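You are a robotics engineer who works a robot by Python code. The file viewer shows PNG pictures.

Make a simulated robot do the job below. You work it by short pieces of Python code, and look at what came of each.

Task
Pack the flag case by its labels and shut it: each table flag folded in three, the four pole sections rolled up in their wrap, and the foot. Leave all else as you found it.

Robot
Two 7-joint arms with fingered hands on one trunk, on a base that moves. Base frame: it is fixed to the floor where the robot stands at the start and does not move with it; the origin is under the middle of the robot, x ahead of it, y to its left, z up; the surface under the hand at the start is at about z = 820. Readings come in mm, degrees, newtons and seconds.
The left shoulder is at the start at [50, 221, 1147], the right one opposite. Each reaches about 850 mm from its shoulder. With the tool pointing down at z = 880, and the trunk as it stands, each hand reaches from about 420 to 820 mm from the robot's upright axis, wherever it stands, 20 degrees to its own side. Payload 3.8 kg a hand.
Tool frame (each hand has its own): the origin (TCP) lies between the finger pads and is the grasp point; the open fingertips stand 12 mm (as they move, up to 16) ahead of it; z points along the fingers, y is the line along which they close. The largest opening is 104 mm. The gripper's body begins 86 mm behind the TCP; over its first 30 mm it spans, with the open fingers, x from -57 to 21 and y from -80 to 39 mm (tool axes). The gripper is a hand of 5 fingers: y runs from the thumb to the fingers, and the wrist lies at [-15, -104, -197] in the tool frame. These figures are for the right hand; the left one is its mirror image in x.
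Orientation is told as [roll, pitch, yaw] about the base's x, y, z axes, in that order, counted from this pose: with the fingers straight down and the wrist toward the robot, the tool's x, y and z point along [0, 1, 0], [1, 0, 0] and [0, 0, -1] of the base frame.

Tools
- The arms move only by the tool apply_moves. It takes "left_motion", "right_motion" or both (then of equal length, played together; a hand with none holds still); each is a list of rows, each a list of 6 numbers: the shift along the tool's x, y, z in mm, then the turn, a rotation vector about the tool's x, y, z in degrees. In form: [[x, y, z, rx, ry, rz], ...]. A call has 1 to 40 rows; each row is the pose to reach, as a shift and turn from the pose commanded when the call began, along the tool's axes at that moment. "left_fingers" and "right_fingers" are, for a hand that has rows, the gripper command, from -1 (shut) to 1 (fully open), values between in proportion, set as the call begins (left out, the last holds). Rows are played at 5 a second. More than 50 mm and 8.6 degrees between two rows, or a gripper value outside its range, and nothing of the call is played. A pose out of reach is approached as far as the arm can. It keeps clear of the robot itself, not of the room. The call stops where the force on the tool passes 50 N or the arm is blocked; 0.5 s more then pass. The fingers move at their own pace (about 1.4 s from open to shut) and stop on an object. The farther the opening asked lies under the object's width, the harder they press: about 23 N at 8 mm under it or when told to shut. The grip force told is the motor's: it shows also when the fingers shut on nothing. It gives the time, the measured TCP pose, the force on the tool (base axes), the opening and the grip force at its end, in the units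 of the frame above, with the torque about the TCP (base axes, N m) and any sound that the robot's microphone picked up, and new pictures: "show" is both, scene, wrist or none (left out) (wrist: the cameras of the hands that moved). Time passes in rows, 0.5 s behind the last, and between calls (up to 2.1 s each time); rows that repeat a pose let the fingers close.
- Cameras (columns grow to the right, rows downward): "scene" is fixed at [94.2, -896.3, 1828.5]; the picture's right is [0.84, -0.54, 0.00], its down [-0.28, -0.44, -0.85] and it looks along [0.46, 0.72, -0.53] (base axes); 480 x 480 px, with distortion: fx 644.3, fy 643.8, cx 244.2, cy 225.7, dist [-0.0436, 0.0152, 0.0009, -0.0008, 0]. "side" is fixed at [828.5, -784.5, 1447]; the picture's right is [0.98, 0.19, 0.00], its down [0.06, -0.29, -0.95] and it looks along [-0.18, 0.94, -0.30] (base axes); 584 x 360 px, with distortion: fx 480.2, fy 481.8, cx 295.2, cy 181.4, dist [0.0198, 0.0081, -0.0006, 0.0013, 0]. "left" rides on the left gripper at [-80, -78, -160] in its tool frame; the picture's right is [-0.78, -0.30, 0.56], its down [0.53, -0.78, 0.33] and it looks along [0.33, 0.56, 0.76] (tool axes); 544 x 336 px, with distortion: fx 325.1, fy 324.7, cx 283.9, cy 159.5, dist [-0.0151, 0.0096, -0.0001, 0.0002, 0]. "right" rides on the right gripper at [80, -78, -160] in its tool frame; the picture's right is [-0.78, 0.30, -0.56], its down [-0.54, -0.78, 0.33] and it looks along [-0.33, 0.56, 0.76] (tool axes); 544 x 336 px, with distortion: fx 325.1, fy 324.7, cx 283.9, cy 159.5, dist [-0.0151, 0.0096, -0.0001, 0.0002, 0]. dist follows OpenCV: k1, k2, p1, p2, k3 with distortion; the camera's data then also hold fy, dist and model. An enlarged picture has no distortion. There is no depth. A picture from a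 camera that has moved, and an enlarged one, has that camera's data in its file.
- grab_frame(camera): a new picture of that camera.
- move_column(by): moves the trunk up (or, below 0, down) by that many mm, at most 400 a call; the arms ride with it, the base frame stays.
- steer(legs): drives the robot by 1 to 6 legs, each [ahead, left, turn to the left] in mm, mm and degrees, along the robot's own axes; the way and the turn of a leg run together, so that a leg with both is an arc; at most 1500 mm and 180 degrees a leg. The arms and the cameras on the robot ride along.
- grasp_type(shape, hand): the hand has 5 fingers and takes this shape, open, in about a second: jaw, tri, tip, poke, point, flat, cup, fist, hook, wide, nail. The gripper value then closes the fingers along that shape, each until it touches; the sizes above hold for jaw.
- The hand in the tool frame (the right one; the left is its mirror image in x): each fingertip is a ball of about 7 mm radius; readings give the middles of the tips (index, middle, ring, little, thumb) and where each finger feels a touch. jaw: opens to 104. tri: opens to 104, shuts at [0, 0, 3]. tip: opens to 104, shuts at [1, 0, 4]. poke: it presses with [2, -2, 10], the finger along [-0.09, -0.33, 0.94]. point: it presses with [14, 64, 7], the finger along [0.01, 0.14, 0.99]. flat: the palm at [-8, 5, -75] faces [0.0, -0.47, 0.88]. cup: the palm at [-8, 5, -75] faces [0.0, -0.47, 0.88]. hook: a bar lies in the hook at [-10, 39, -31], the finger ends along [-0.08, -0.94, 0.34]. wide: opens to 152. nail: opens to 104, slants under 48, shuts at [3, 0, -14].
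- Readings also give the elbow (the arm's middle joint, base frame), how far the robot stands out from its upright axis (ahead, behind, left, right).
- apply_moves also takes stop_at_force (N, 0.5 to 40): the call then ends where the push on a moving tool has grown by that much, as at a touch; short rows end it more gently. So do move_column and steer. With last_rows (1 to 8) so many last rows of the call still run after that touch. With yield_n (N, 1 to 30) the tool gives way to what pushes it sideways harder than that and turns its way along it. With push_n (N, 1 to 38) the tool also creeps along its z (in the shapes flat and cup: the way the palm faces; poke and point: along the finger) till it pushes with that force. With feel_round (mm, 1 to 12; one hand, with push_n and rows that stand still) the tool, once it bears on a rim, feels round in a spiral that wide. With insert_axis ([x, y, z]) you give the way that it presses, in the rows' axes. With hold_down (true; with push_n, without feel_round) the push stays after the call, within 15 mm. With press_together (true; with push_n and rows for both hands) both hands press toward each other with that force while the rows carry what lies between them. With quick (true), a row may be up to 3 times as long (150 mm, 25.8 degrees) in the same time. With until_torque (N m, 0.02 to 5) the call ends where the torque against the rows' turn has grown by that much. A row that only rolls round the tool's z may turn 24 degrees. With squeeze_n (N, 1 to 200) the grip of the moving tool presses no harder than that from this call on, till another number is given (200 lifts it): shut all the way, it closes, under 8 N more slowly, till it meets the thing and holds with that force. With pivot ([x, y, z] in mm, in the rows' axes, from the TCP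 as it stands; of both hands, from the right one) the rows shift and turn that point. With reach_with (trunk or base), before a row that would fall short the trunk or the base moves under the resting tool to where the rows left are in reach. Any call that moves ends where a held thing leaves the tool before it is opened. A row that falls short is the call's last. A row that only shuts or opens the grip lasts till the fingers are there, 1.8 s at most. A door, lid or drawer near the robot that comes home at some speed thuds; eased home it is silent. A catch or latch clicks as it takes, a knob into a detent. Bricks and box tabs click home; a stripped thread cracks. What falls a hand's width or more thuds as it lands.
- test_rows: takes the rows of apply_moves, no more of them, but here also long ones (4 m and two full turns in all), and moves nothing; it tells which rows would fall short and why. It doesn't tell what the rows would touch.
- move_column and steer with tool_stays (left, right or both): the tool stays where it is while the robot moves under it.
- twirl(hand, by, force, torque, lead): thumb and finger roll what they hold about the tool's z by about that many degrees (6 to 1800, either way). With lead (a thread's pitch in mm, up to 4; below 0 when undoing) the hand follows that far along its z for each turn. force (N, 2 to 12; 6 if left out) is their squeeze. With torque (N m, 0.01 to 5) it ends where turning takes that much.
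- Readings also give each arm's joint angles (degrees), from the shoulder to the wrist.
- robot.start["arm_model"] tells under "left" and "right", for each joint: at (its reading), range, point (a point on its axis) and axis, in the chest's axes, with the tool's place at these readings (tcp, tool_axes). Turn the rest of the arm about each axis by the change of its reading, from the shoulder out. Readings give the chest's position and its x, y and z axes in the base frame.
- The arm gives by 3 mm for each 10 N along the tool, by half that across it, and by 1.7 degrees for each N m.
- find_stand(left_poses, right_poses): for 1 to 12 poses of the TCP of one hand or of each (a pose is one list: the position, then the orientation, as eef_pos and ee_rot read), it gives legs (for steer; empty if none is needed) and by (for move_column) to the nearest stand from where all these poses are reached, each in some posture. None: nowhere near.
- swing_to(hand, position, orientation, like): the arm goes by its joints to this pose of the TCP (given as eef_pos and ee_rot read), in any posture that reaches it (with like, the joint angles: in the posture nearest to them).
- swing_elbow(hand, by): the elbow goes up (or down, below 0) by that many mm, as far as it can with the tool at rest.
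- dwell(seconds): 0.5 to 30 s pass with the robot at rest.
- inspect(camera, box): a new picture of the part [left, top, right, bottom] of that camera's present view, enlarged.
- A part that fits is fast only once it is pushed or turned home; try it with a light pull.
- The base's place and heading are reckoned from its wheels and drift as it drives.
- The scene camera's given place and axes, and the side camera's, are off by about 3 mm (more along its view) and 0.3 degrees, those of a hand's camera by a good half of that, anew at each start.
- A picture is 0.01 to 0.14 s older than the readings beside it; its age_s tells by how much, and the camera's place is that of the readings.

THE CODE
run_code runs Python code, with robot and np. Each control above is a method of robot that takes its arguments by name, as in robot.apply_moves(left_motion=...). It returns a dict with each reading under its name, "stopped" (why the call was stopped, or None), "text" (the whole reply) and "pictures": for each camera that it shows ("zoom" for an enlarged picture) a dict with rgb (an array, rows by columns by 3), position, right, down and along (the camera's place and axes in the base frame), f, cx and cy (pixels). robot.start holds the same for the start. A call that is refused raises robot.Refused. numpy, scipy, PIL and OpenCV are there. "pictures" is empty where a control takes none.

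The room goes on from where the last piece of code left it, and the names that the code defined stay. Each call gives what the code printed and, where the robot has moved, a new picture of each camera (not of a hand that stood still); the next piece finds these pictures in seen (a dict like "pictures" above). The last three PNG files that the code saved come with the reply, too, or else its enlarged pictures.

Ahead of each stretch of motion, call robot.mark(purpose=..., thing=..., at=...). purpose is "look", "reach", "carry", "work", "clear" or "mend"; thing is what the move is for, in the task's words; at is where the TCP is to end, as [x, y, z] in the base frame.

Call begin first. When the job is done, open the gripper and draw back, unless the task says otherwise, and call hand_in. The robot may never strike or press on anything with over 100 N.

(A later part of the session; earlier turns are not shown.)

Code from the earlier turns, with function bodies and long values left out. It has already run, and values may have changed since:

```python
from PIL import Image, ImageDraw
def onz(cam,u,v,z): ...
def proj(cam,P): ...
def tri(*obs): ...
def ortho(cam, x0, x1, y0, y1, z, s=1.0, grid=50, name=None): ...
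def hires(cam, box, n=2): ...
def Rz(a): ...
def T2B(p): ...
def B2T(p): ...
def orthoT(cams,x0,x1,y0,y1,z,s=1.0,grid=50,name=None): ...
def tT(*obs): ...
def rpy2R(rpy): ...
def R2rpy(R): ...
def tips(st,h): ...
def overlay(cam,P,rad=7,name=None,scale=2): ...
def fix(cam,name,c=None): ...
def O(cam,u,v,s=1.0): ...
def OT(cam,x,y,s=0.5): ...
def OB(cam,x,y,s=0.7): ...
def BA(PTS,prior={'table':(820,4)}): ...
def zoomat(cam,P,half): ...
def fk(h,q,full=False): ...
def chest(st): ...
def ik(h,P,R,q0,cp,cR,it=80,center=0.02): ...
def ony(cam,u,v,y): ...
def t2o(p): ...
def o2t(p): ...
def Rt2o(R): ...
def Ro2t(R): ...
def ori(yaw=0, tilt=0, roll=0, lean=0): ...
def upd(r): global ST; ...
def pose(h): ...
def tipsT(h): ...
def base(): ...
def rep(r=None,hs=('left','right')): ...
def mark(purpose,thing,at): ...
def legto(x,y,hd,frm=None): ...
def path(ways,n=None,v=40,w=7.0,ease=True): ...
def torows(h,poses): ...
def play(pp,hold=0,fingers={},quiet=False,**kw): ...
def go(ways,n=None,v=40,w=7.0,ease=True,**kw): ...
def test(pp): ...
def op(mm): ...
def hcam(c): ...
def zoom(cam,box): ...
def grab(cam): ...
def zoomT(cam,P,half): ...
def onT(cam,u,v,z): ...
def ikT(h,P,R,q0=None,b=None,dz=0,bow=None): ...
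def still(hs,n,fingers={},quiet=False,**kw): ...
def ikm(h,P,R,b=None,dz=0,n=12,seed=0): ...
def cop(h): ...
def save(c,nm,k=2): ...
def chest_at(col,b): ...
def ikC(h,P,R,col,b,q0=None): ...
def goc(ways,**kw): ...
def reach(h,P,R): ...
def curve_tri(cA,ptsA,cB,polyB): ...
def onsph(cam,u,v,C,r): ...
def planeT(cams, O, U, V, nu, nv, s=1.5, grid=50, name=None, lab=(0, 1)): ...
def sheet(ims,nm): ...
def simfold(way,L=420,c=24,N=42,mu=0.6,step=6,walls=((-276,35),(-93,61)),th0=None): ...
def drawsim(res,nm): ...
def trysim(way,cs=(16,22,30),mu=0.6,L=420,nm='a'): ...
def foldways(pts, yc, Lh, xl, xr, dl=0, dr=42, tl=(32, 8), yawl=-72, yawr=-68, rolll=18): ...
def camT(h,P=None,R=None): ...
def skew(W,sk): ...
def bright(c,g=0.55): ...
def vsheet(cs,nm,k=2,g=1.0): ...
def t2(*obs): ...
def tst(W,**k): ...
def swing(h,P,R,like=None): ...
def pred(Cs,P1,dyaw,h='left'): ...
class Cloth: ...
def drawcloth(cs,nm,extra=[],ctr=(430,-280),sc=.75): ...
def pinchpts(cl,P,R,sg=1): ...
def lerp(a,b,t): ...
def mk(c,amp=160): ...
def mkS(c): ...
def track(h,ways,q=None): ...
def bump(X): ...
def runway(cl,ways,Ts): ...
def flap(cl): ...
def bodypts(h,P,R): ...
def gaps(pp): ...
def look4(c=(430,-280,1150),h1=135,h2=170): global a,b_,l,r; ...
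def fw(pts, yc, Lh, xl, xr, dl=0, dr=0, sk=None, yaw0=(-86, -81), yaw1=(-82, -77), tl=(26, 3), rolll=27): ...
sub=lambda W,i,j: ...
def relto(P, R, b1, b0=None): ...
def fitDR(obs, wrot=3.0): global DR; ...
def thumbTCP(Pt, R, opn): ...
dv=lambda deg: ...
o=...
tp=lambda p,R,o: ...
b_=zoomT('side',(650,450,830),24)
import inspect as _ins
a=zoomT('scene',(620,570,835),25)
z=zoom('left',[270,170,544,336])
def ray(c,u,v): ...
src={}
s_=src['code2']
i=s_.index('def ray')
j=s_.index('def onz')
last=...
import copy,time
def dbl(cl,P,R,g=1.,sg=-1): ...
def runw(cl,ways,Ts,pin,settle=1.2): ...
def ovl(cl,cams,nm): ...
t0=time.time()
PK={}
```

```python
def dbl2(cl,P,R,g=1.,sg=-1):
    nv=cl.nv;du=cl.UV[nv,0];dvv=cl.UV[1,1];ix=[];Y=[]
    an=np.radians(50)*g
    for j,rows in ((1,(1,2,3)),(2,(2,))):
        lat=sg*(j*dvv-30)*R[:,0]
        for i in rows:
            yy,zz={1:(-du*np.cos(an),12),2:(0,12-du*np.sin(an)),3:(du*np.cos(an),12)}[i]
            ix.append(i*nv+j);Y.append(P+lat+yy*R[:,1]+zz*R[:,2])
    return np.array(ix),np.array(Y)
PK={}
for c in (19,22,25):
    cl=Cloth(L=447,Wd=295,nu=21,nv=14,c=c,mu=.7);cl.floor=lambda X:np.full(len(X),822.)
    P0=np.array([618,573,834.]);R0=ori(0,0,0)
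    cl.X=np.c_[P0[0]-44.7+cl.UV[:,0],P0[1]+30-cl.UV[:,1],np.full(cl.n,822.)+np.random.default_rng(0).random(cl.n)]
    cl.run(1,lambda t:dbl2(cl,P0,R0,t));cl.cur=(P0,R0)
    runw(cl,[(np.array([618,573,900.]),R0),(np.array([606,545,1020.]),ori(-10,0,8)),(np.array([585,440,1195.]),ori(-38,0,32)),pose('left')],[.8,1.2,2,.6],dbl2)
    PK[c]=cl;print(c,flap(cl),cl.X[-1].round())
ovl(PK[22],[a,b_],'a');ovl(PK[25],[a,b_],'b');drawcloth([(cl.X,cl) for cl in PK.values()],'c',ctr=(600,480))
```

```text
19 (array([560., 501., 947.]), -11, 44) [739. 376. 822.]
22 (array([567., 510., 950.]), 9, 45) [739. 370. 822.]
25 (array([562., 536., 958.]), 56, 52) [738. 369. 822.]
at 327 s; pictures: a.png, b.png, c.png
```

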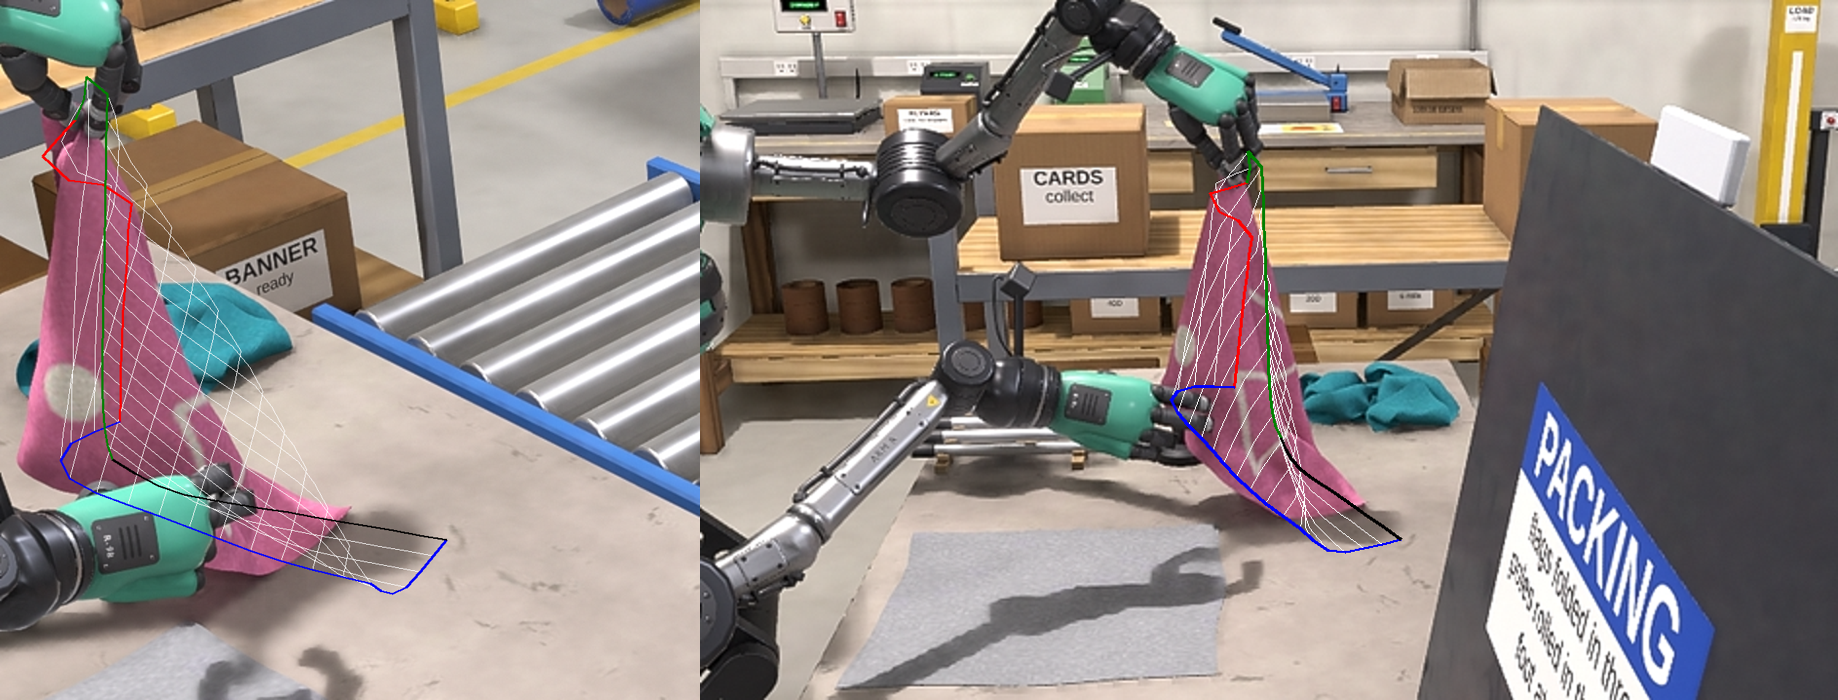

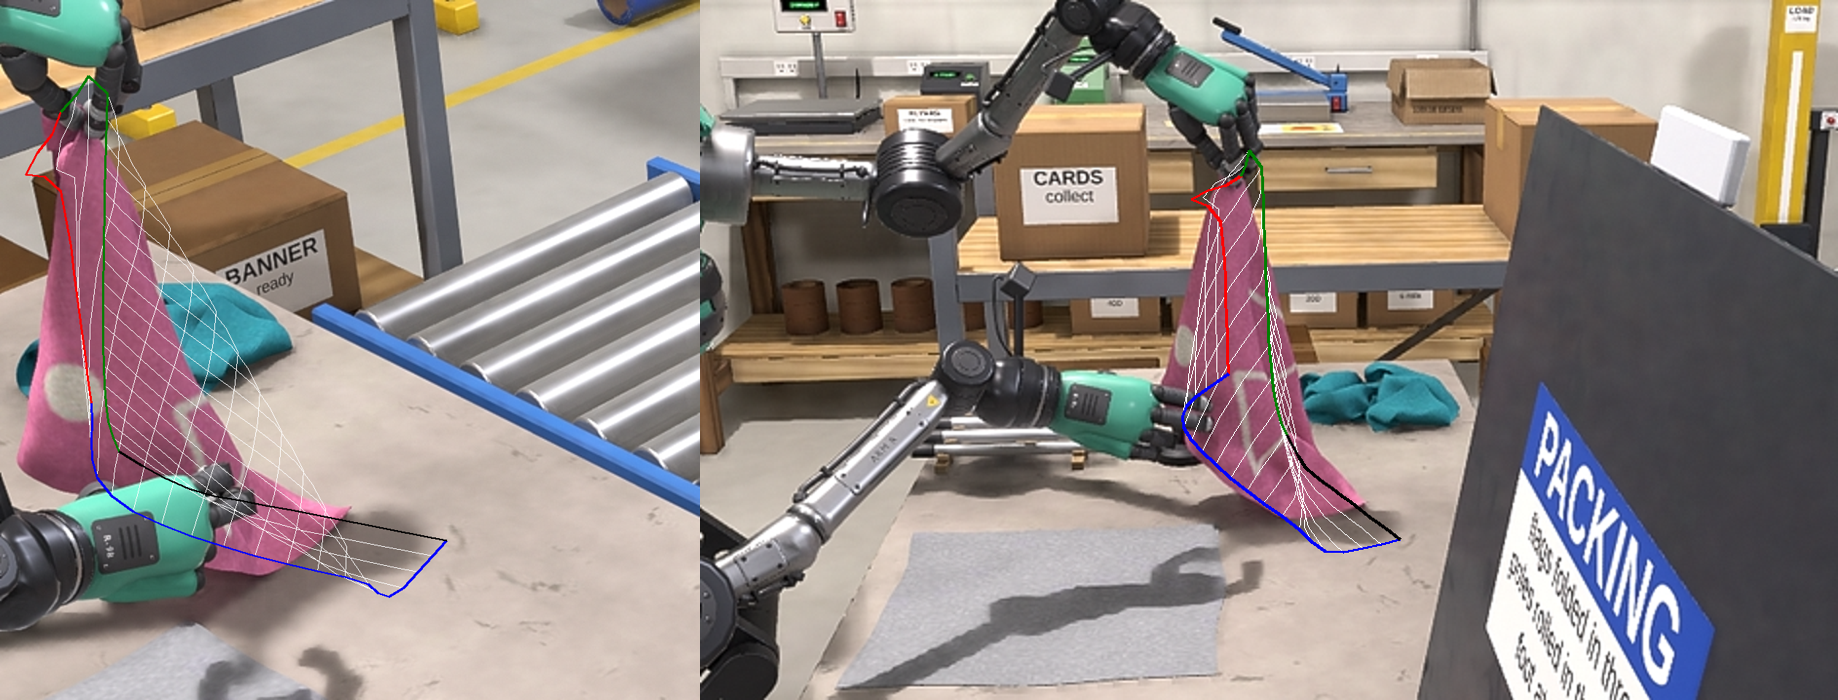

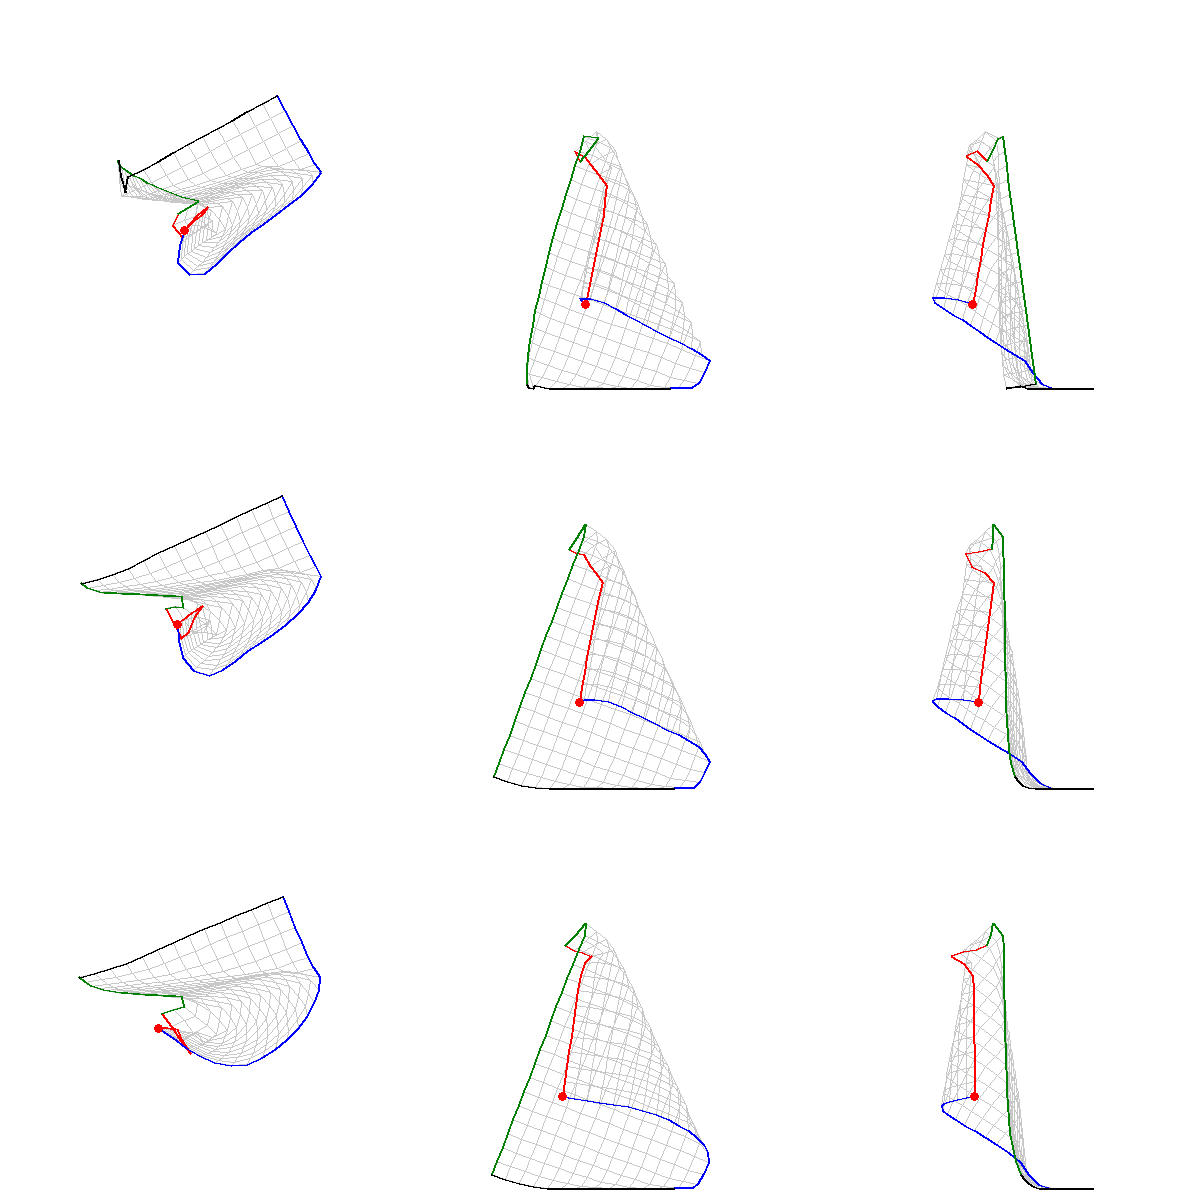

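```python
def info(cl):
    G=cl.X.reshape(cl.nu,cl.nv,3);Cc=G[0,-1];d=Cc-G[2,-1];d2=G[0,-3]-G[2,-3];far=np.linalg.norm(cl.UV-[0,295],axis=1)>130
    az=lambda d:int(np.degrees(np.arctan2(d[1],d[0]))%360)
    return Cc.round().tolist(),az(d),az(d2),int(np.linalg.norm(cl.X[far]-Cc,axis=1).min())
cands={
 'x-120 z1120':[((455,480,1120),ori(-38,0,32))],
 'x-120 z1120 y45':[((455,480,1120),ori(45,0,0))],
 'x-120 z1120 y90':[((455,480,1120),ori(90,0,0))],
 'x-120 z1120 y90 r-45':[((455,480,1120),ori(90,0,-45))],
 'z1195 y90':[((545,480,1195),ori(90,0,0))],
 'y-200 z1120':[((580,280,1120),ori(-38,0,32))],
 'y-200 z1120 y-90':[((580,280,1120),ori(-90,0,32))],
 'y-200 z1120 y45':[((580,280,1120),ori(45,0,0))],
 'diag z1120':[((480,330,1120),ori(-38,0,32))],
 'diag z1120 y45':[((480,330,1120),ori(45,0,0))],
 'diag z1120 y90':[((480,330,1120),ori(90,0,0))],
 'diag z1120 t-45':[((480,330,1120),ori(-38,-45,32))],
 'diag z1120 t45':[((480,330,1120),ori(-38,45,32))],
 'diag z1120 r70':[((480,330,1120),ori(-38,0,70))],
}
out={}
for k,w in cands.items():
    row=[]
    for c in (19,22):
        cl=copy.deepcopy(PK[c]);runw(cl,[(np.array(p,float),R) for p,R in w],[2.]*len(w),dbl2,1.);row.append(info(cl));out[k,c]=cl
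    print(k,row)
```

```text
x-120 z1120 [([428.0, 502.0, 869.0], 43, 42, 91), ([417.0, 516.0, 873.0], 76, 78, 112)]
x-120 z1120 y45 [([492.0, 500.0, 894.0], 22, 26, 27), ([489.0, 514.0, 897.0], 51, 53, 31)]
x-120 z1120 y90 [([515.0, 506.0, 892.0], 355, 356, 17), ([503.0, 513.0, 893.0], 26, 27, 5)]
x-120 z1120 y90 r-45 [([492.0, 518.0, 915.0], 31, 32, 23), ([475.0, 550.0, 922.0], 81, 83, 27)]
z1195 y90 [([579.0, 534.0, 969.0], 161, 155, 52), ([615.0, 506.0, 968.0], 353, 355, 42)]
y-200 z1120 [([536.0, 298.0, 871.0], 13, 13, 53), ([526.0, 296.0, 873.0], 42, 43, 52)]
y-200 z1120 y-90 [([565.0, 313.0, 869.0], 335, 338, 9), ([554.0, 334.0, 871.0], 357, 359, 35)]
y-200 z1120 y45 [([563.0, 242.0, 888.0], 99, 100, 70), ([554.0, 235.0, 888.0], 137, 139, 89)]
diag z1120 [([450.0, 350.0, 869.0], 16, 16, 66), ([439.0, 367.0, 873.0], 49, 53, 69)]
diag z1120 y45 [([497.0, 351.0, 889.0], 23, 26, 33), ([487.0, 358.0, 891.0], 56, 58, 30)]
diag z1120 y90 [([495.0, 380.0, 895.0], 66, 68, 16), ([495.0, 392.0, 900.0], 60, 62, 10)]
diag z1120 t-45 [([433.0, 347.0, 873.0], 14, 15, 54), ([427.0, 358.0, 876.0], 39, 41, 71)]
diag z1120 t45 [([454.0, 327.0, 874.0], 7, 5, 50), ([453.0, 339.0, 877.0], 35, 33, 72)]
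diag z1120 r70 [([453.0, 336.0, 855.0], 79, 82, 76), ([456.0, 343.0, 856.0], 76, 79, 89)]
at 327 s; pictures: none, as the robot has not moved
```

```python
H=np.array([520,450,1350.])
FR={}
for c in (19,22):
    cl=copy.deepcopy(PK[c]);runw(cl,[(H,ori(-20,0,20))],[1.5],dbl2,2.);FR[c]=cl;print(c,info(cl))
for yaw,tilt,roll in [(60,0,0),(90,0,0),(90,0,-30),(90,0,-60),(110,0,-30),(90,-30,-30),(90,30,-30),(90,-40,-60),(120,-30,-45),(60,-45,-20)]:
    row=[]
    for c in (19,22):
        cl=copy.deepcopy(FR[c]);runw(cl,[(H,ori(yaw/2,tilt/3,0)),(H,ori(yaw,tilt,roll))],[1.5,1.5],dbl2,2.);row.append(info(cl));out[(yaw,tilt,roll),c]=cl
    print((yaw,tilt,roll),row,track('left',[(H-[0,0,60],ori(yaw/2,tilt/3,0)),(H-[0,0,60],ori(yaw,tilt,roll))]))
```

```text
19 ([528.0, 450.0, 1109.0], 331, 332, 13)
22 ([530.0, 460.0, 1111.0], 358, 0, 17)
(60, 0, 0) [([512.0, 449.0, 1117.0], 62, 62, 17), ([512.0, 471.0, 1120.0], 77, 79, 26)] ([128, -15, -95, 29, 80, -109, 79], 0, array([ 189.,  510., 1356.]))
(90, 0, 0) [([514.0, 445.0, 1117.0], 91, 92, 17), ([503.0, 465.0, 1120.0], 106, 109, 26)] ([128, -23, -106, 10, 87, -115, 96], np.float64(58.6), array([ 188.,  473., 1341.]))
(90, 0, -30) [([520.0, 410.0, 1121.0], 202, 203, 17), ([536.0, 401.0, 1123.0], 234, 235, 15)] ([134, -4, -103, 59, 84, -105, 137], 0, array([ 172.,  564., 1386.]))
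(90, 0, -60) [([495.0, 488.0, 1119.0], 29, 28, 14), ([554.0, 445.0, 1123.0], 46, 36, 11)] ([113, 8, -81, 90, 40, -113, 159], 0, array([ 204.,  636., 1304.]))
(110, 0, -30) [([527.0, 407.0, 1121.0], 220, 221, 20), ([555.0, 403.0, 1126.0], 263, 269, 37)] ([130, -22, -107, 28, 83, -115, 138], np.float64(10.2), array([ 186.,  479., 1349.]))
(90, -30, -30) [([549.0, 465.0, 1120.0], 276, 273, 27), ([546.0, 411.0, 1122.0], 244, 245, 7)] ([130, 10, -93, 65, 97, -96, 146], 0, array([ 167.,  636., 1373.]))
(90, 30, -30) [([598.0, 441.0, 1131.0], 284, 286, 16), ([607.0, 447.0, 1134.0], 312, 314, 19)] ([133, -14, -110, 59, 66, -114, 127], 0, array([ 182.,  517., 1368.]))
(90, -40, -60) [([541.0, 404.0, 1121.0], 256, 259, 36), ([551.0, 402.0, 1123.0], 270, 273, 29)] ([88, 5, -45, 92, 31, -115, 165], np.float64(2.2), array([ 223.,  631., 1195.]))
(120, -30, -45) [([541.0, 406.0, 1121.0], 257, 260, 39), ([552.0, 405.0, 1122.0], 272, 274, 25)] ([134, -1, -100, 62, 91, -104, -172], np.float64(382.8), array([ 172.,  576., 1385.]))
(60, -45, -20) [([553.0, 428.0, 1120.0], 224, 224, 13), ([547.0, 412.0, 1122.0], 239, 242, 14)] ([139, -23, -60, 2, 78, -104, 56], np.float64(270.1), array([ 145.,  464., 1397.]))
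at 327 s; pictures: none, as the robot has not moved
```

```python
t0=time.time()
for zz in (1130,1180):
  for yaw,tilt,roll in [(20,0,20),(45,0,20),(45,0,-20),(70,0,0),(70,0,-30),(45,30,10),(45,-30,10)]:
    row=[]
    for c in (19,22):
        cl=copy.deepcopy(PK[c]);runw(cl,[(np.array([635,250,zz*1.]),ori(yaw,tilt,roll))],[2.5],dbl2,1.);row.append(info(cl));out[(zz,yaw,tilt,roll),c]=cl
    print((zz,yaw,tilt,roll),row)
print(time.time()-t0)
ks=[(1130,45,0,20),(1180,45,0,20),(1130,70,0,0)]
drawcloth([(out[k,22].X,out[k,22]) for k in ks],'c',ctr=(630,280))
```

```text
(1130, 20, 0, 20) [([617.0, 191.0, 888.0], 100, 97, 69), ([592.0, 224.0, 885.0], 79, 81, 67)]
(1130, 45, 0, 20) [([616.0, 219.0, 886.0], 92, 93, 65), ([620.0, 182.0, 888.0], 142, 143, 82)]
(1130, 45, 0, -20) [([618.0, 229.0, 909.0], 79, 80, 65), ([602.0, 222.0, 909.0], 117, 119, 77)]
(1130, 70, 0, 0) [([627.0, 229.0, 897.0], 96, 97, 62), ([617.0, 233.0, 893.0], 110, 112, 82)]
(1130, 70, 0, -30) [([636.0, 252.0, 904.0], 90, 92, 38), ([625.0, 231.0, 902.0], 123, 124, 52)]
(1130, 45, 30, 10) [([617.0, 223.0, 890.0], 76, 76, 66), ([626.0, 229.0, 889.0], 70, 65, 58)]
(1130, 45, -30, 10) [([620.0, 229.0, 891.0], 89, 90, 69), ([616.0, 227.0, 892.0], 101, 103, 86)]
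(1180, 20, 0, 20) [([614.0, 240.0, 939.0], 42, 41, 42), ([603.0, 237.0, 940.0], 78, 80, 51)]
(1180, 45, 0, 20) [([624.0, 244.0, 938.0], 51, 50, 39), ([613.0, 244.0, 940.0], 86, 88, 42)]
(1180, 45, 0, -20) [([624.0, 251.0, 951.0], 86, 87, 16), ([618.0, 280.0, 955.0], 104, 107, 13)]
(1180, 70, 0, 0) [([640.0, 270.0, 947.0], 60, 63, 14), ([625.0, 271.0, 949.0], 89, 92, 16)]
(1180, 70, 0, -30) [([635.0, 256.0, 963.0], 54, 54, 8), ([623.0, 266.0, 966.0], 89, 92, 8)]
(1180, 45, 30, 10) [([623.0, 242.0, 942.0], 60, 62, 42), ([606.0, 242.0, 941.0], 62, 62, 44)]
(1180, 45, -30, 10) [([626.0, 244.0, 941.0], 63, 62, 16), ([616.0, 244.0, 944.0], 94, 97, 15)]
60.886924266815186
at 327 s; pictures: c.png
```

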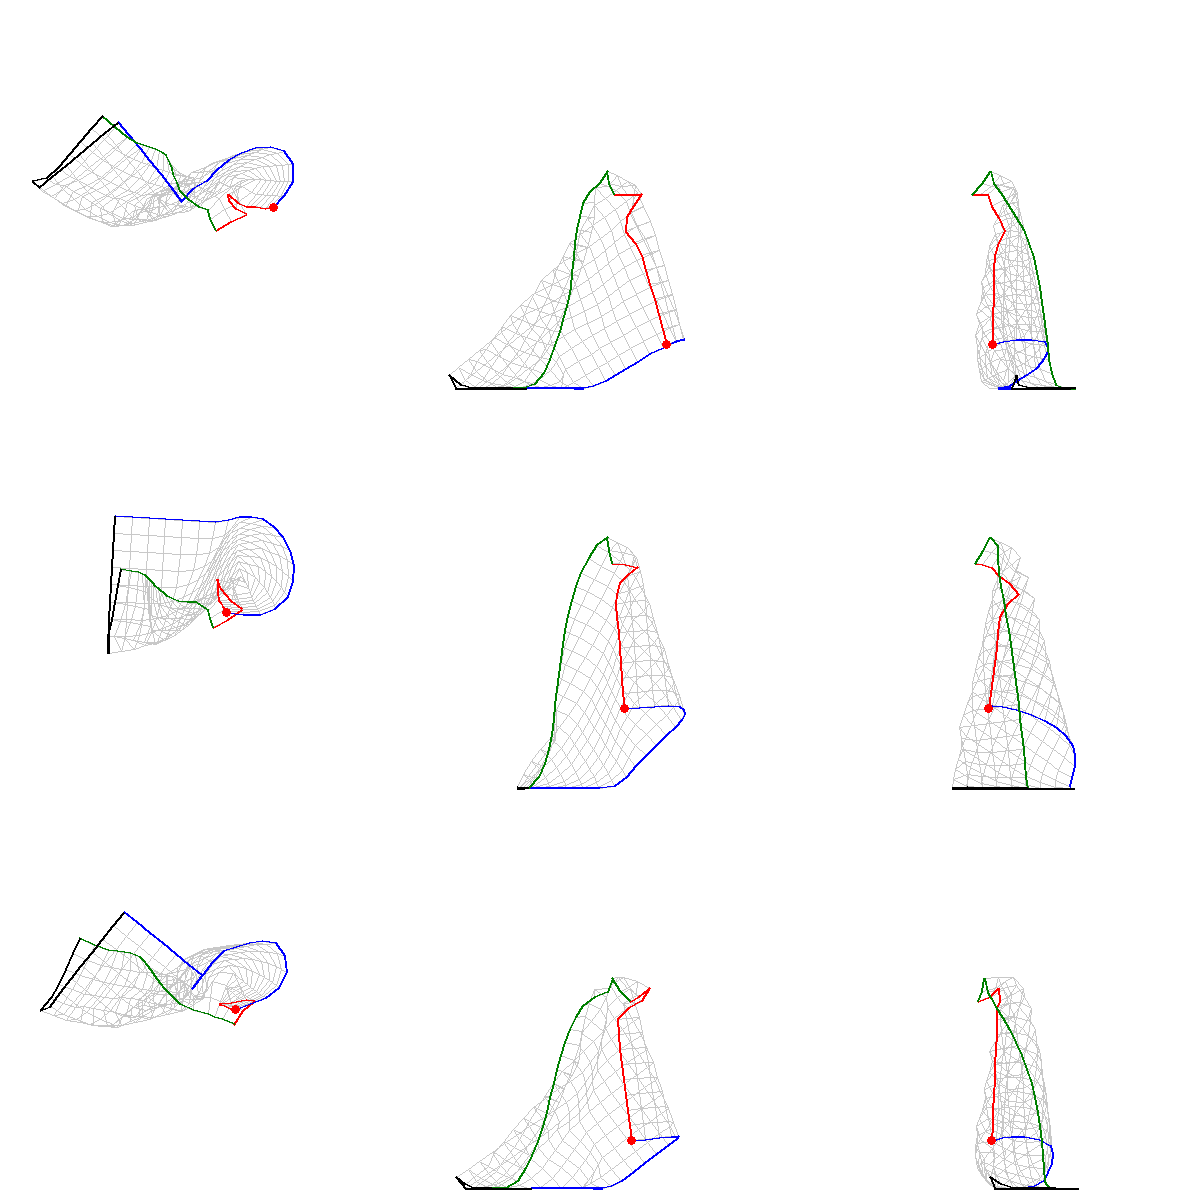

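```python
r=grab('right');Image.fromarray(r['rgb']).resize((1088,672),Image.BICUBIC).save('a.png')
polyR=[(330,690),(348,668),(365,645),(385,632),(410,626),(440,620),(470,605),(500,578),(520,555)]
print(curve_tri(a,[(25,635),(33,648),(45,655),(60,662),(75,668),(90,673),(105,676)],r,polyR))
print(curve_tri(b_,[(500,465),(510,473),(520,481),(540,495),(560,510)],r,polyR))
for p in [(486,514,946),(486,492,945),(492,460,930),(520,443,900),(573,436,852)]:
    print(p,[(proj(c,T2B(np.array(p,float)))[0]*2).round().tolist() for c in (a,b_,r)])
```

```text
[(array([ 437.,  399., 1024.]), 3.3), (array([ 448.,  415., 1005.]), 4.2), (array([460., 430., 989.]), 3.4), (array([474., 448., 970.]), 2.1), (array([487., 465., 951.]), 0.5), (array([497., 472., 940.]), 0.0), (array([503., 468., 937.]), 0.0)]
[(array([520., 423., 908.]), 3.0), (array([529., 429., 896.]), 2.3), (array([538., 435., 884.]), 1.6), (array([557., 471., 851.]), 0.0), (array([578., 502., 820.]), 0.0)]
(486, 514, 946) [[23.0, 643.0], [472.0, 401.0], [221.0, 763.0]]
(486, 492, 945) [[47.0, 660.0], [471.0, 408.0], [277.0, 736.0]]
(492, 460, 930) [[98.0, 702.0], [476.0, 432.0], [387.0, 688.0]]
(520, 443, 900) [[174.0, 740.0], [503.0, 463.0], [469.0, 618.0]]
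(573, 436, 852) [[284.0, 778.0], [555.0, 506.0], [522.0, 545.0]]
at 327 s; pictures: a.png
```

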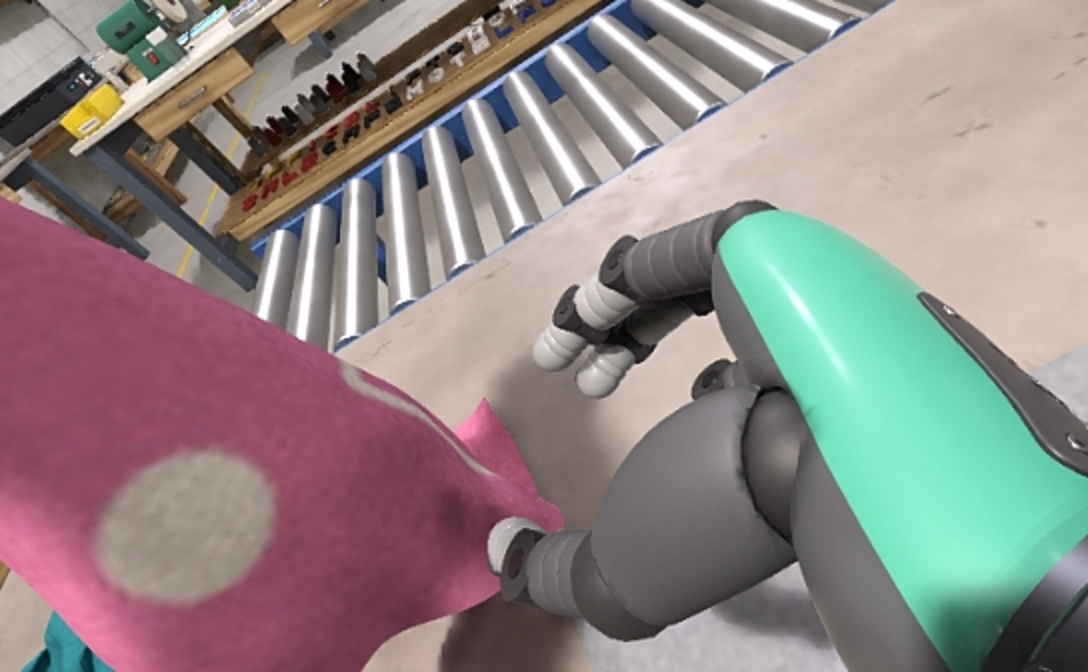

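```python
def handsph(P,R,w,sg=1):
    g=w/2+7;S=[]
    def seg(pts,rs):
        for (p,q,r0,r1) in zip(pts[:-1],pts[1:],rs[:-1],rs[1:]):
            p=np.array(p,float);q=np.array(q,float);n=int(np.linalg.norm(q-p)/12)+1
            for k in range(n+1): S.append([*(p+(q-p)*k/n),r0+(r1-r0)*k/n])
    seg([(0,-g,3),(0,-g*.9-17,-20),(0,-g*.6-32,-55),(0,-42,-95)],[8,10,15,20])
    for x in(8,-9): seg([(x,g,4),(x,g*.9+14,-22),(x,g*.6+26,-52),(x,28,-90)],[8,10,11,14])
    S+=[[-28,-5,-58,10],[-40,-5,-62,10],[-30,20,-65,12],[-5,0,-118,26],[-35,0,-118,26],[-15,-40,-150,36],[-15,-80,-185,40]]
    S=np.array(S);S[:,0]*=sg
    return P+S[:,:3]@R.T,S[:,3]
def runc(s,T,hold,col,dt=4e-4,mu=.9):
    from scipy import sparse
    if not hasattr(s,'Bm'):
        m=len(s.E);M=abs(s.D)*.5;t=len(s.T);Ce=sparse.csr_matrix((np.full(3*t,1/3),(np.repeat(np.arange(t),3),s.T.ravel())),shape=(t,s.n))
        s.Bm=sparse.vstack([sparse.eye(s.n),M,Ce]).tocsr()
    X,V=s.X,s.V;N=int(T/dt)
    for it in range(N):
        if it%10==0:
            ix,Y=hold(it/N);_,Y2=hold(min(1,(it+10)/N));VY=(Y2-Y)/(10*dt);fl=s.floor(X)
            C0,rs=col(it/N);C1,_=col(min(1,(it+10)/N));VC=(C1-C0)/(10*dt)
            Z=s.Bm@X;dd=np.linalg.norm(Z[:,None]-C0[None],axis=2)-rs;jn=dd.argmin(1);near=np.where(dd.min(1)<6)[0];jn=jn[near];Bn=s.Bm[near];BnT=Bn.T.tocsr()
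        d=s.D@X;ln=np.sqrt((d*d).sum(1));u=d/ln[:,None];f=s.k*(ln-s.l0)+120*((s.D@V)*u).sum(1)
        F=-(s.Dt@(u*f[:,None]))-s.Q@X-s.drag*V;F[:,2]-=9810
        if len(near):
            Cc=C0[jn]+VC[jn]*(it%10)*dt;dz=Bn@X-Cc;dn=np.linalg.norm(dz,axis=1);nn=dz/dn[:,None];pe=np.maximum(0,rs[jn]+1-dn)
            vr=Bn@V-VC[jn];vn=(vr*nn).sum(1);fn=np.maximum(0,(1.2e5*pe-60*vn))*(pe>0);vt=vr-vn[:,None]*nn;sp=np.linalg.norm(vt,axis=1)+1e-6
            F+=BnT@(nn*fn[:,None]-vt/sp[:,None]*np.minimum(mu*fn,500*sp)[:,None])
        V+=F*dt
        pen=X[:,2]+V[:,2]*dt-fl;c=pen<0
        if c.any():
            dv_=np.minimum(-pen[c]/dt,-V[c,2]+200);V[c,2]+=dv_;vt=np.linalg.norm(V[c,:2],axis=1)+1e-9;V[c,:2]*=np.maximum(0,1-s.mu*np.maximum(dv_,0)/vt)[:,None]
        V[ix]=VY;X+=V*dt
        if it%10==9: X[ix]=Y2
def runh(cl,steps,pin,sg=1):
    # steps: (holder pose or None, hand pose, opening, T)
    outs=[]
    for Hn,Hd,w,T in steps:
        cur=cl.cur;Hn=Hn or cur;h0,w0=cl.hand
        runc(cl,T,lambda t:pin(cl,*lerp(cur,Hn,t)),lambda t:handsph(*lerp(h0,Hd,t),w0+(w-w0)*t,sg));cl.cur=Hn;cl.hand=(Hd,w)
        P,R=Hd;G=(cl.X-P)@R;k=np.linalg.norm(G,axis=1).argmin();c2=G.reshape(cl.nu,cl.nv,3)[0,-1]
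        print('  nearest uv',cl.UV[k].round(),'at',G[k].round(),'corner in tool',c2.round(),info(cl));outs.append((cl.X.copy(),cl,handsph(P,R,w,sg)[0]))
    return outs
def drawh(outs,nm,ctr):
    ims=[]
    for X,cl,S in outs:
        drawcloth([(X,cl)],'tmp',extra=S,ctr=ctr);ims.append(Image.open('tmp.png').copy())
    Sx=Image.new('RGB',(1200,400*len(ims)))
    for k,I in enumerate(ims): Sx.paste(I,(0,400*k))
    Sx.save(nm+'.png')
import os
base_cl={}
for c in (20,23):
    cl=Cloth(L=447,Wd=295,nu=21,nv=14,c=c,mu=.7);cl.floor=lambda X:np.full(len(X),822.);cl.X=PK[22].X.copy();cl.cur=PK[22].cur
    i0,Y0=dbl2(cl,*cl.cur);p30=cl.X[-1].copy();kk=11*cl.nv+13;q0=cl.X[kk].copy();k2=5*cl.nv+13;q2=cl.X[k2].copy()
    cl.run(1.5,lambda t:(np.r_[i0,cl.n-1,kk],np.vstack([Y0,p30+(np.array([710,450,828])-p30)*t,q0+(np.array([556,438,868])-q0)*t])))
    cl.run(2,lambda t:(i0,Y0));base_cl[c]=cl;print(info(cl))
ovl(base_cl[20],[a,b_],'a');ovl(base_cl[23],[a,b_],'b')
```

```text
([570.0, 496.0, 948.0], 356, 357, 21)
([569.0, 508.0, 950.0], 27, 28, 22)
at 327 s; pictures: a.png, b.png
```

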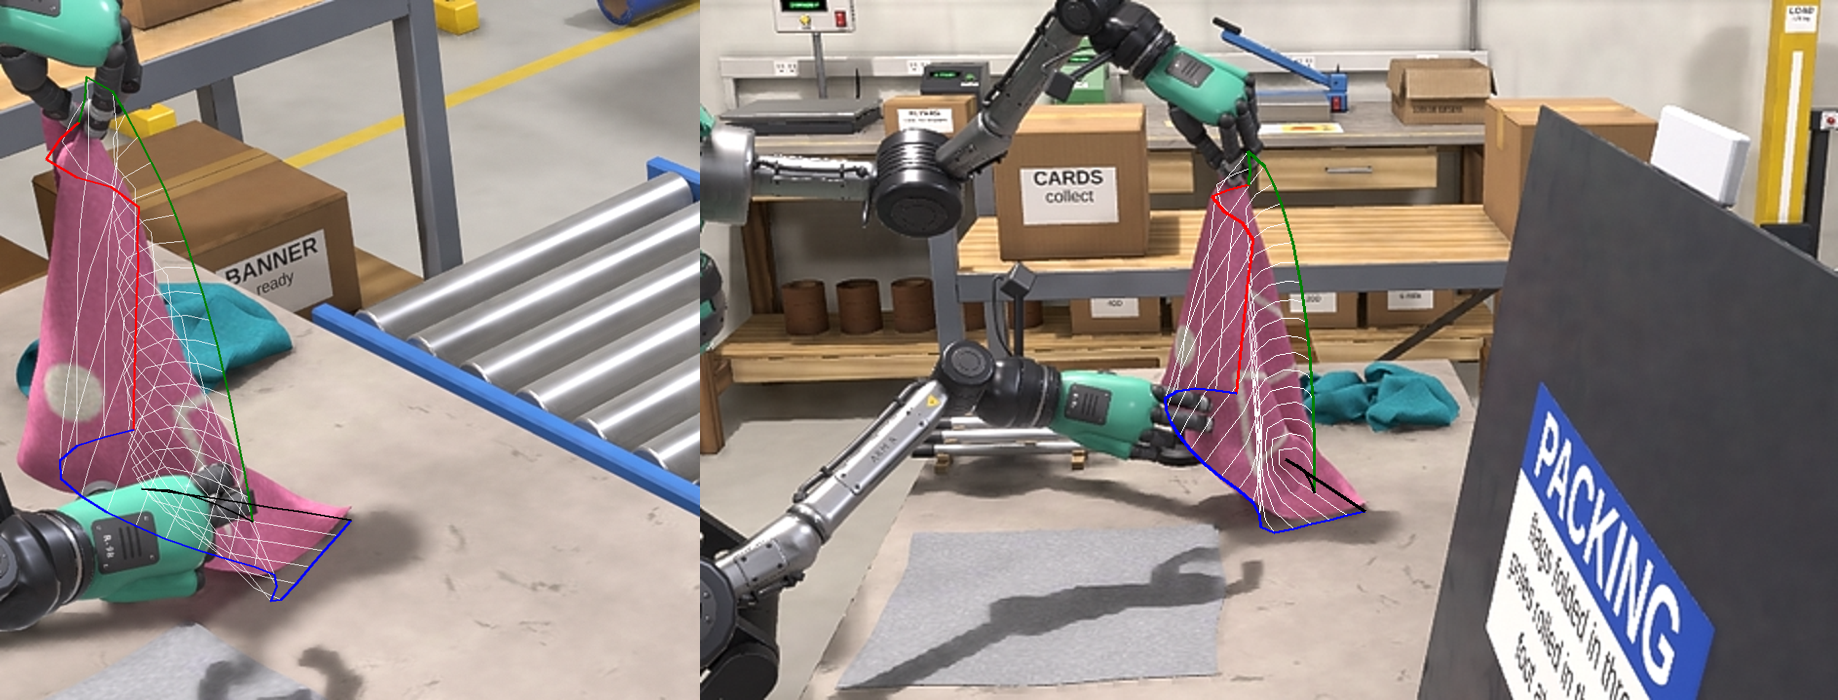

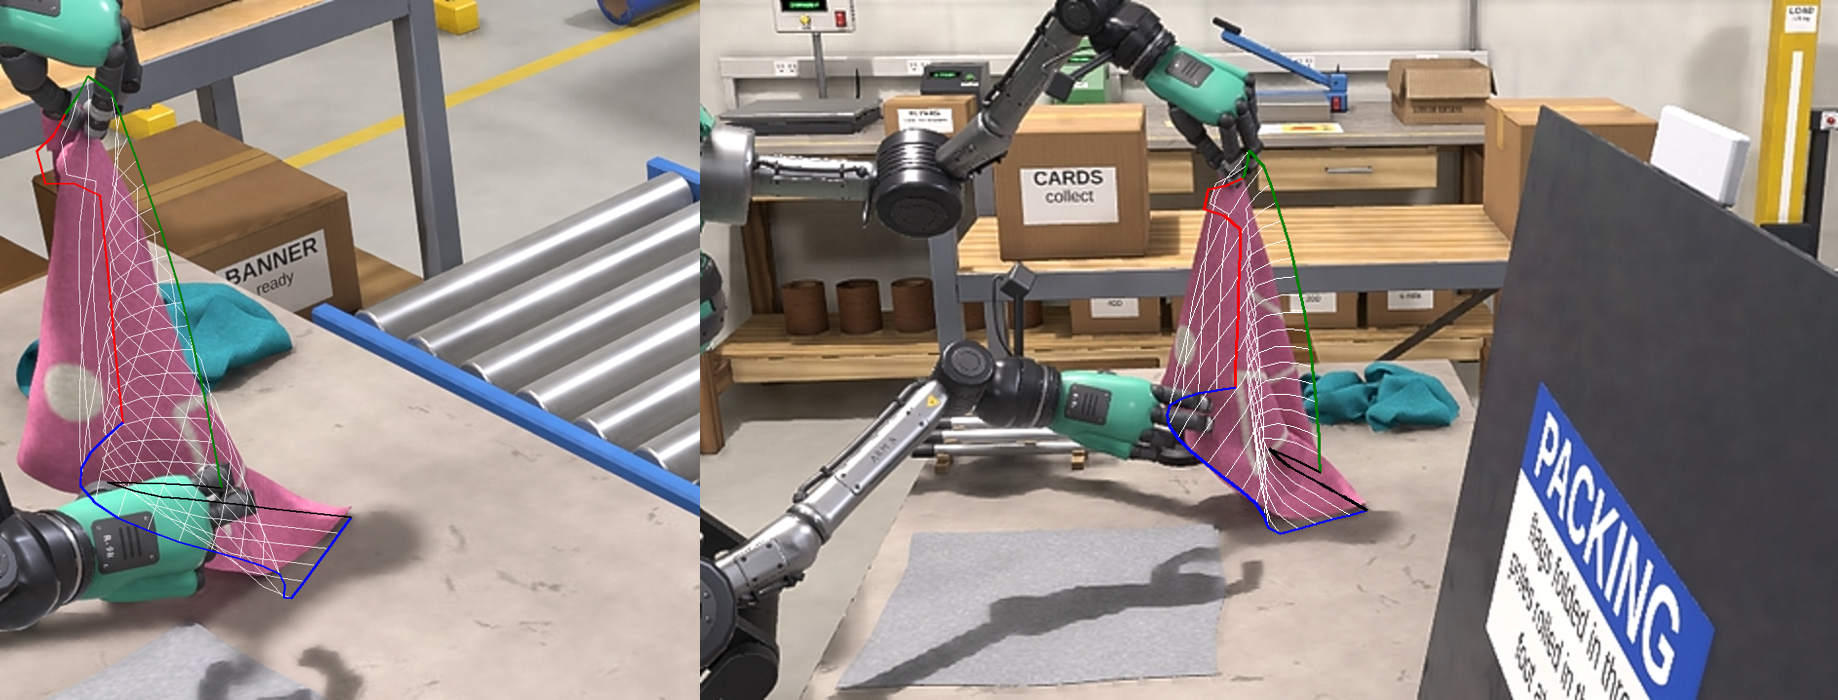

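```python
V3=lambda *p:np.array(p,float)
t0=time.time()
cl=copy.deepcopy(base_cl[20]);G=cl.X.reshape(21,14,3);print(G[:14,-1].round().tolist())
sh=V3(5,-18,0)
cl.hand=((V3(470,405,915)+sh,ori(-60,0,80)),80)
steps=[(None,(V3(535,448,915)+sh,ori(-60,0,80)),80,1.),
       (None,(V3(515,452,950)+sh,ori(-60,0,78)),25,1.2),
       (None,(V3(475,440,975)+sh,ori(-60,0,72)),12,1.),
       (None,(V3(440,420,1000)+sh,ori(-60,0,66)),12,1.),
       (None,(V3(415,405,1022)+sh,ori(-60,0,60)),12,1.),
       (None,(V3(395,393,1045)+sh,ori(-60,0,55)),12,1.)]
o=runh(cl,steps,dbl2);print(time.time()-t0)
drawh(o[:3],'a',(540,450));drawh(o[3:],'b',(540,450))
```

```text
[[570.0, 496.0, 948.0], [548.0, 499.0, 951.0], [525.0, 499.0, 954.0], [506.0, 488.0, 955.0], [494.0, 469.0, 953.0], [495.0, 448.0, 947.0], [501.0, 428.0, 940.0], [511.0, 409.0, 931.0], [522.0, 392.0, 923.0], [536.0, 378.0, 912.0], [552.0, 368.0, 901.0], [569.0, 364.0, 887.0], [585.0, 367.0, 871.0], [591.0, 377.0, 853.0]]
  nearest uv [179. 295.] at [-0. 17. -3.] corner in tool [ 41. -49.  48.] ([563.0, 499.0, 947.0], 359, 359, 25)
Traceback (most recent call last):
  File "code183", line 12, in <module>
    o=runh(cl,steps,dbl2);print(time.time()-t0)
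  File "code182", line 40, in runh
    runc(cl,T,lambda t:pin(cl,*lerp(cur,Hn,t)),lambda t:handsph(*lerp(h0,Hd,t),w0+(w-w0)*t,sg));cl.cur=Hn;cl.hand=(Hd,w)
    ~~~~^^^^^^^^^^^^^^^^^^^^^^^^^^^^^^^^^^^^^^^^^^^^^^^^^^^^^^^^^^^^^^^^^^^^^^^^^^^^^^^^^^^^^^^
  File "code182", line 21, in runc
    C0,rs=col(it/N);C1,_=col(min(1,(it+10)/N));VC=(C1-C0)/(10*dt)
                                                   ~~^~~
ValueError: operands could not be broadcast together with shapes (47,3) (46,3)
at 327 s; pictures: none, as the robot has not moved
```

```python
exec(_ins.getsource(handsph).replace("n=int(np.linalg.norm(q-p)/12)+1","n=4"))
t0=time.time()
cl=copy.deepcopy(base_cl[20])
sh=V3(8,-50,8)
cl.hand=((V3(470,405,915)+sh,ori(-60,0,80)),80)
steps=[(None,(V3(535,448,915)+sh,ori(-60,0,80)),80,1.),
       (None,(V3(515,452,950)+sh,ori(-60,0,78)),25,1.2),
       (None,(V3(475,440,975)+sh*.8,ori(-60,0,72)),12,1.),
       (None,(V3(440,420,1000)+sh*.6,ori(-60,0,66)),12,1.),
       (None,(V3(415,405,1022)+sh*.4,ori(-60,0,60)),12,1.),
       (None,(V3(395,393,1045)+sh*.4,ori(-60,0,55)),12,1.)]
o=runh(cl,steps,dbl2);print(time.time()-t0)
drawh(o[:3],'a',(540,450));drawh(o[3:],'b',(540,450))
```

```text
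nearest uv [201. 272.] at [ 7. 20. -7.] corner in tool [ 37. -70.  68.] ([572.0, 495.0, 948.0], 354, 356, 19)
  nearest uv [179. 250.] at [ 6. 10.  3.] corner in tool [  1. -43.  63.] ([556.0, 470.0, 946.0], 15, 8, 38)
  nearest uv [134. 272.] at [ 0.  3. -7.] corner in tool [-12.  11.  34.] ([512.0, 405.0, 960.0], 335, 326, 11)
  nearest uv [112. 272.] at [ 4.  4. 13.] corner in tool [-17. -22.  19.] ([443.0, 414.0, 982.0], 348, 333, 23)
  nearest uv [112. 227.] at [ 44.  15. 116.] corner in tool [ 38. -62. 198.] ([552.0, 533.0, 959.0], 30, 36, 36)
  nearest uv [112. 227.] at [ 46.  11. 134.] corner in tool [ 39. -23. 228.] ([568.0, 497.0, 949.0], 352, 354, 19)
18.631455898284912
at 327 s; pictures: a.png, tmp.png, b.png
```

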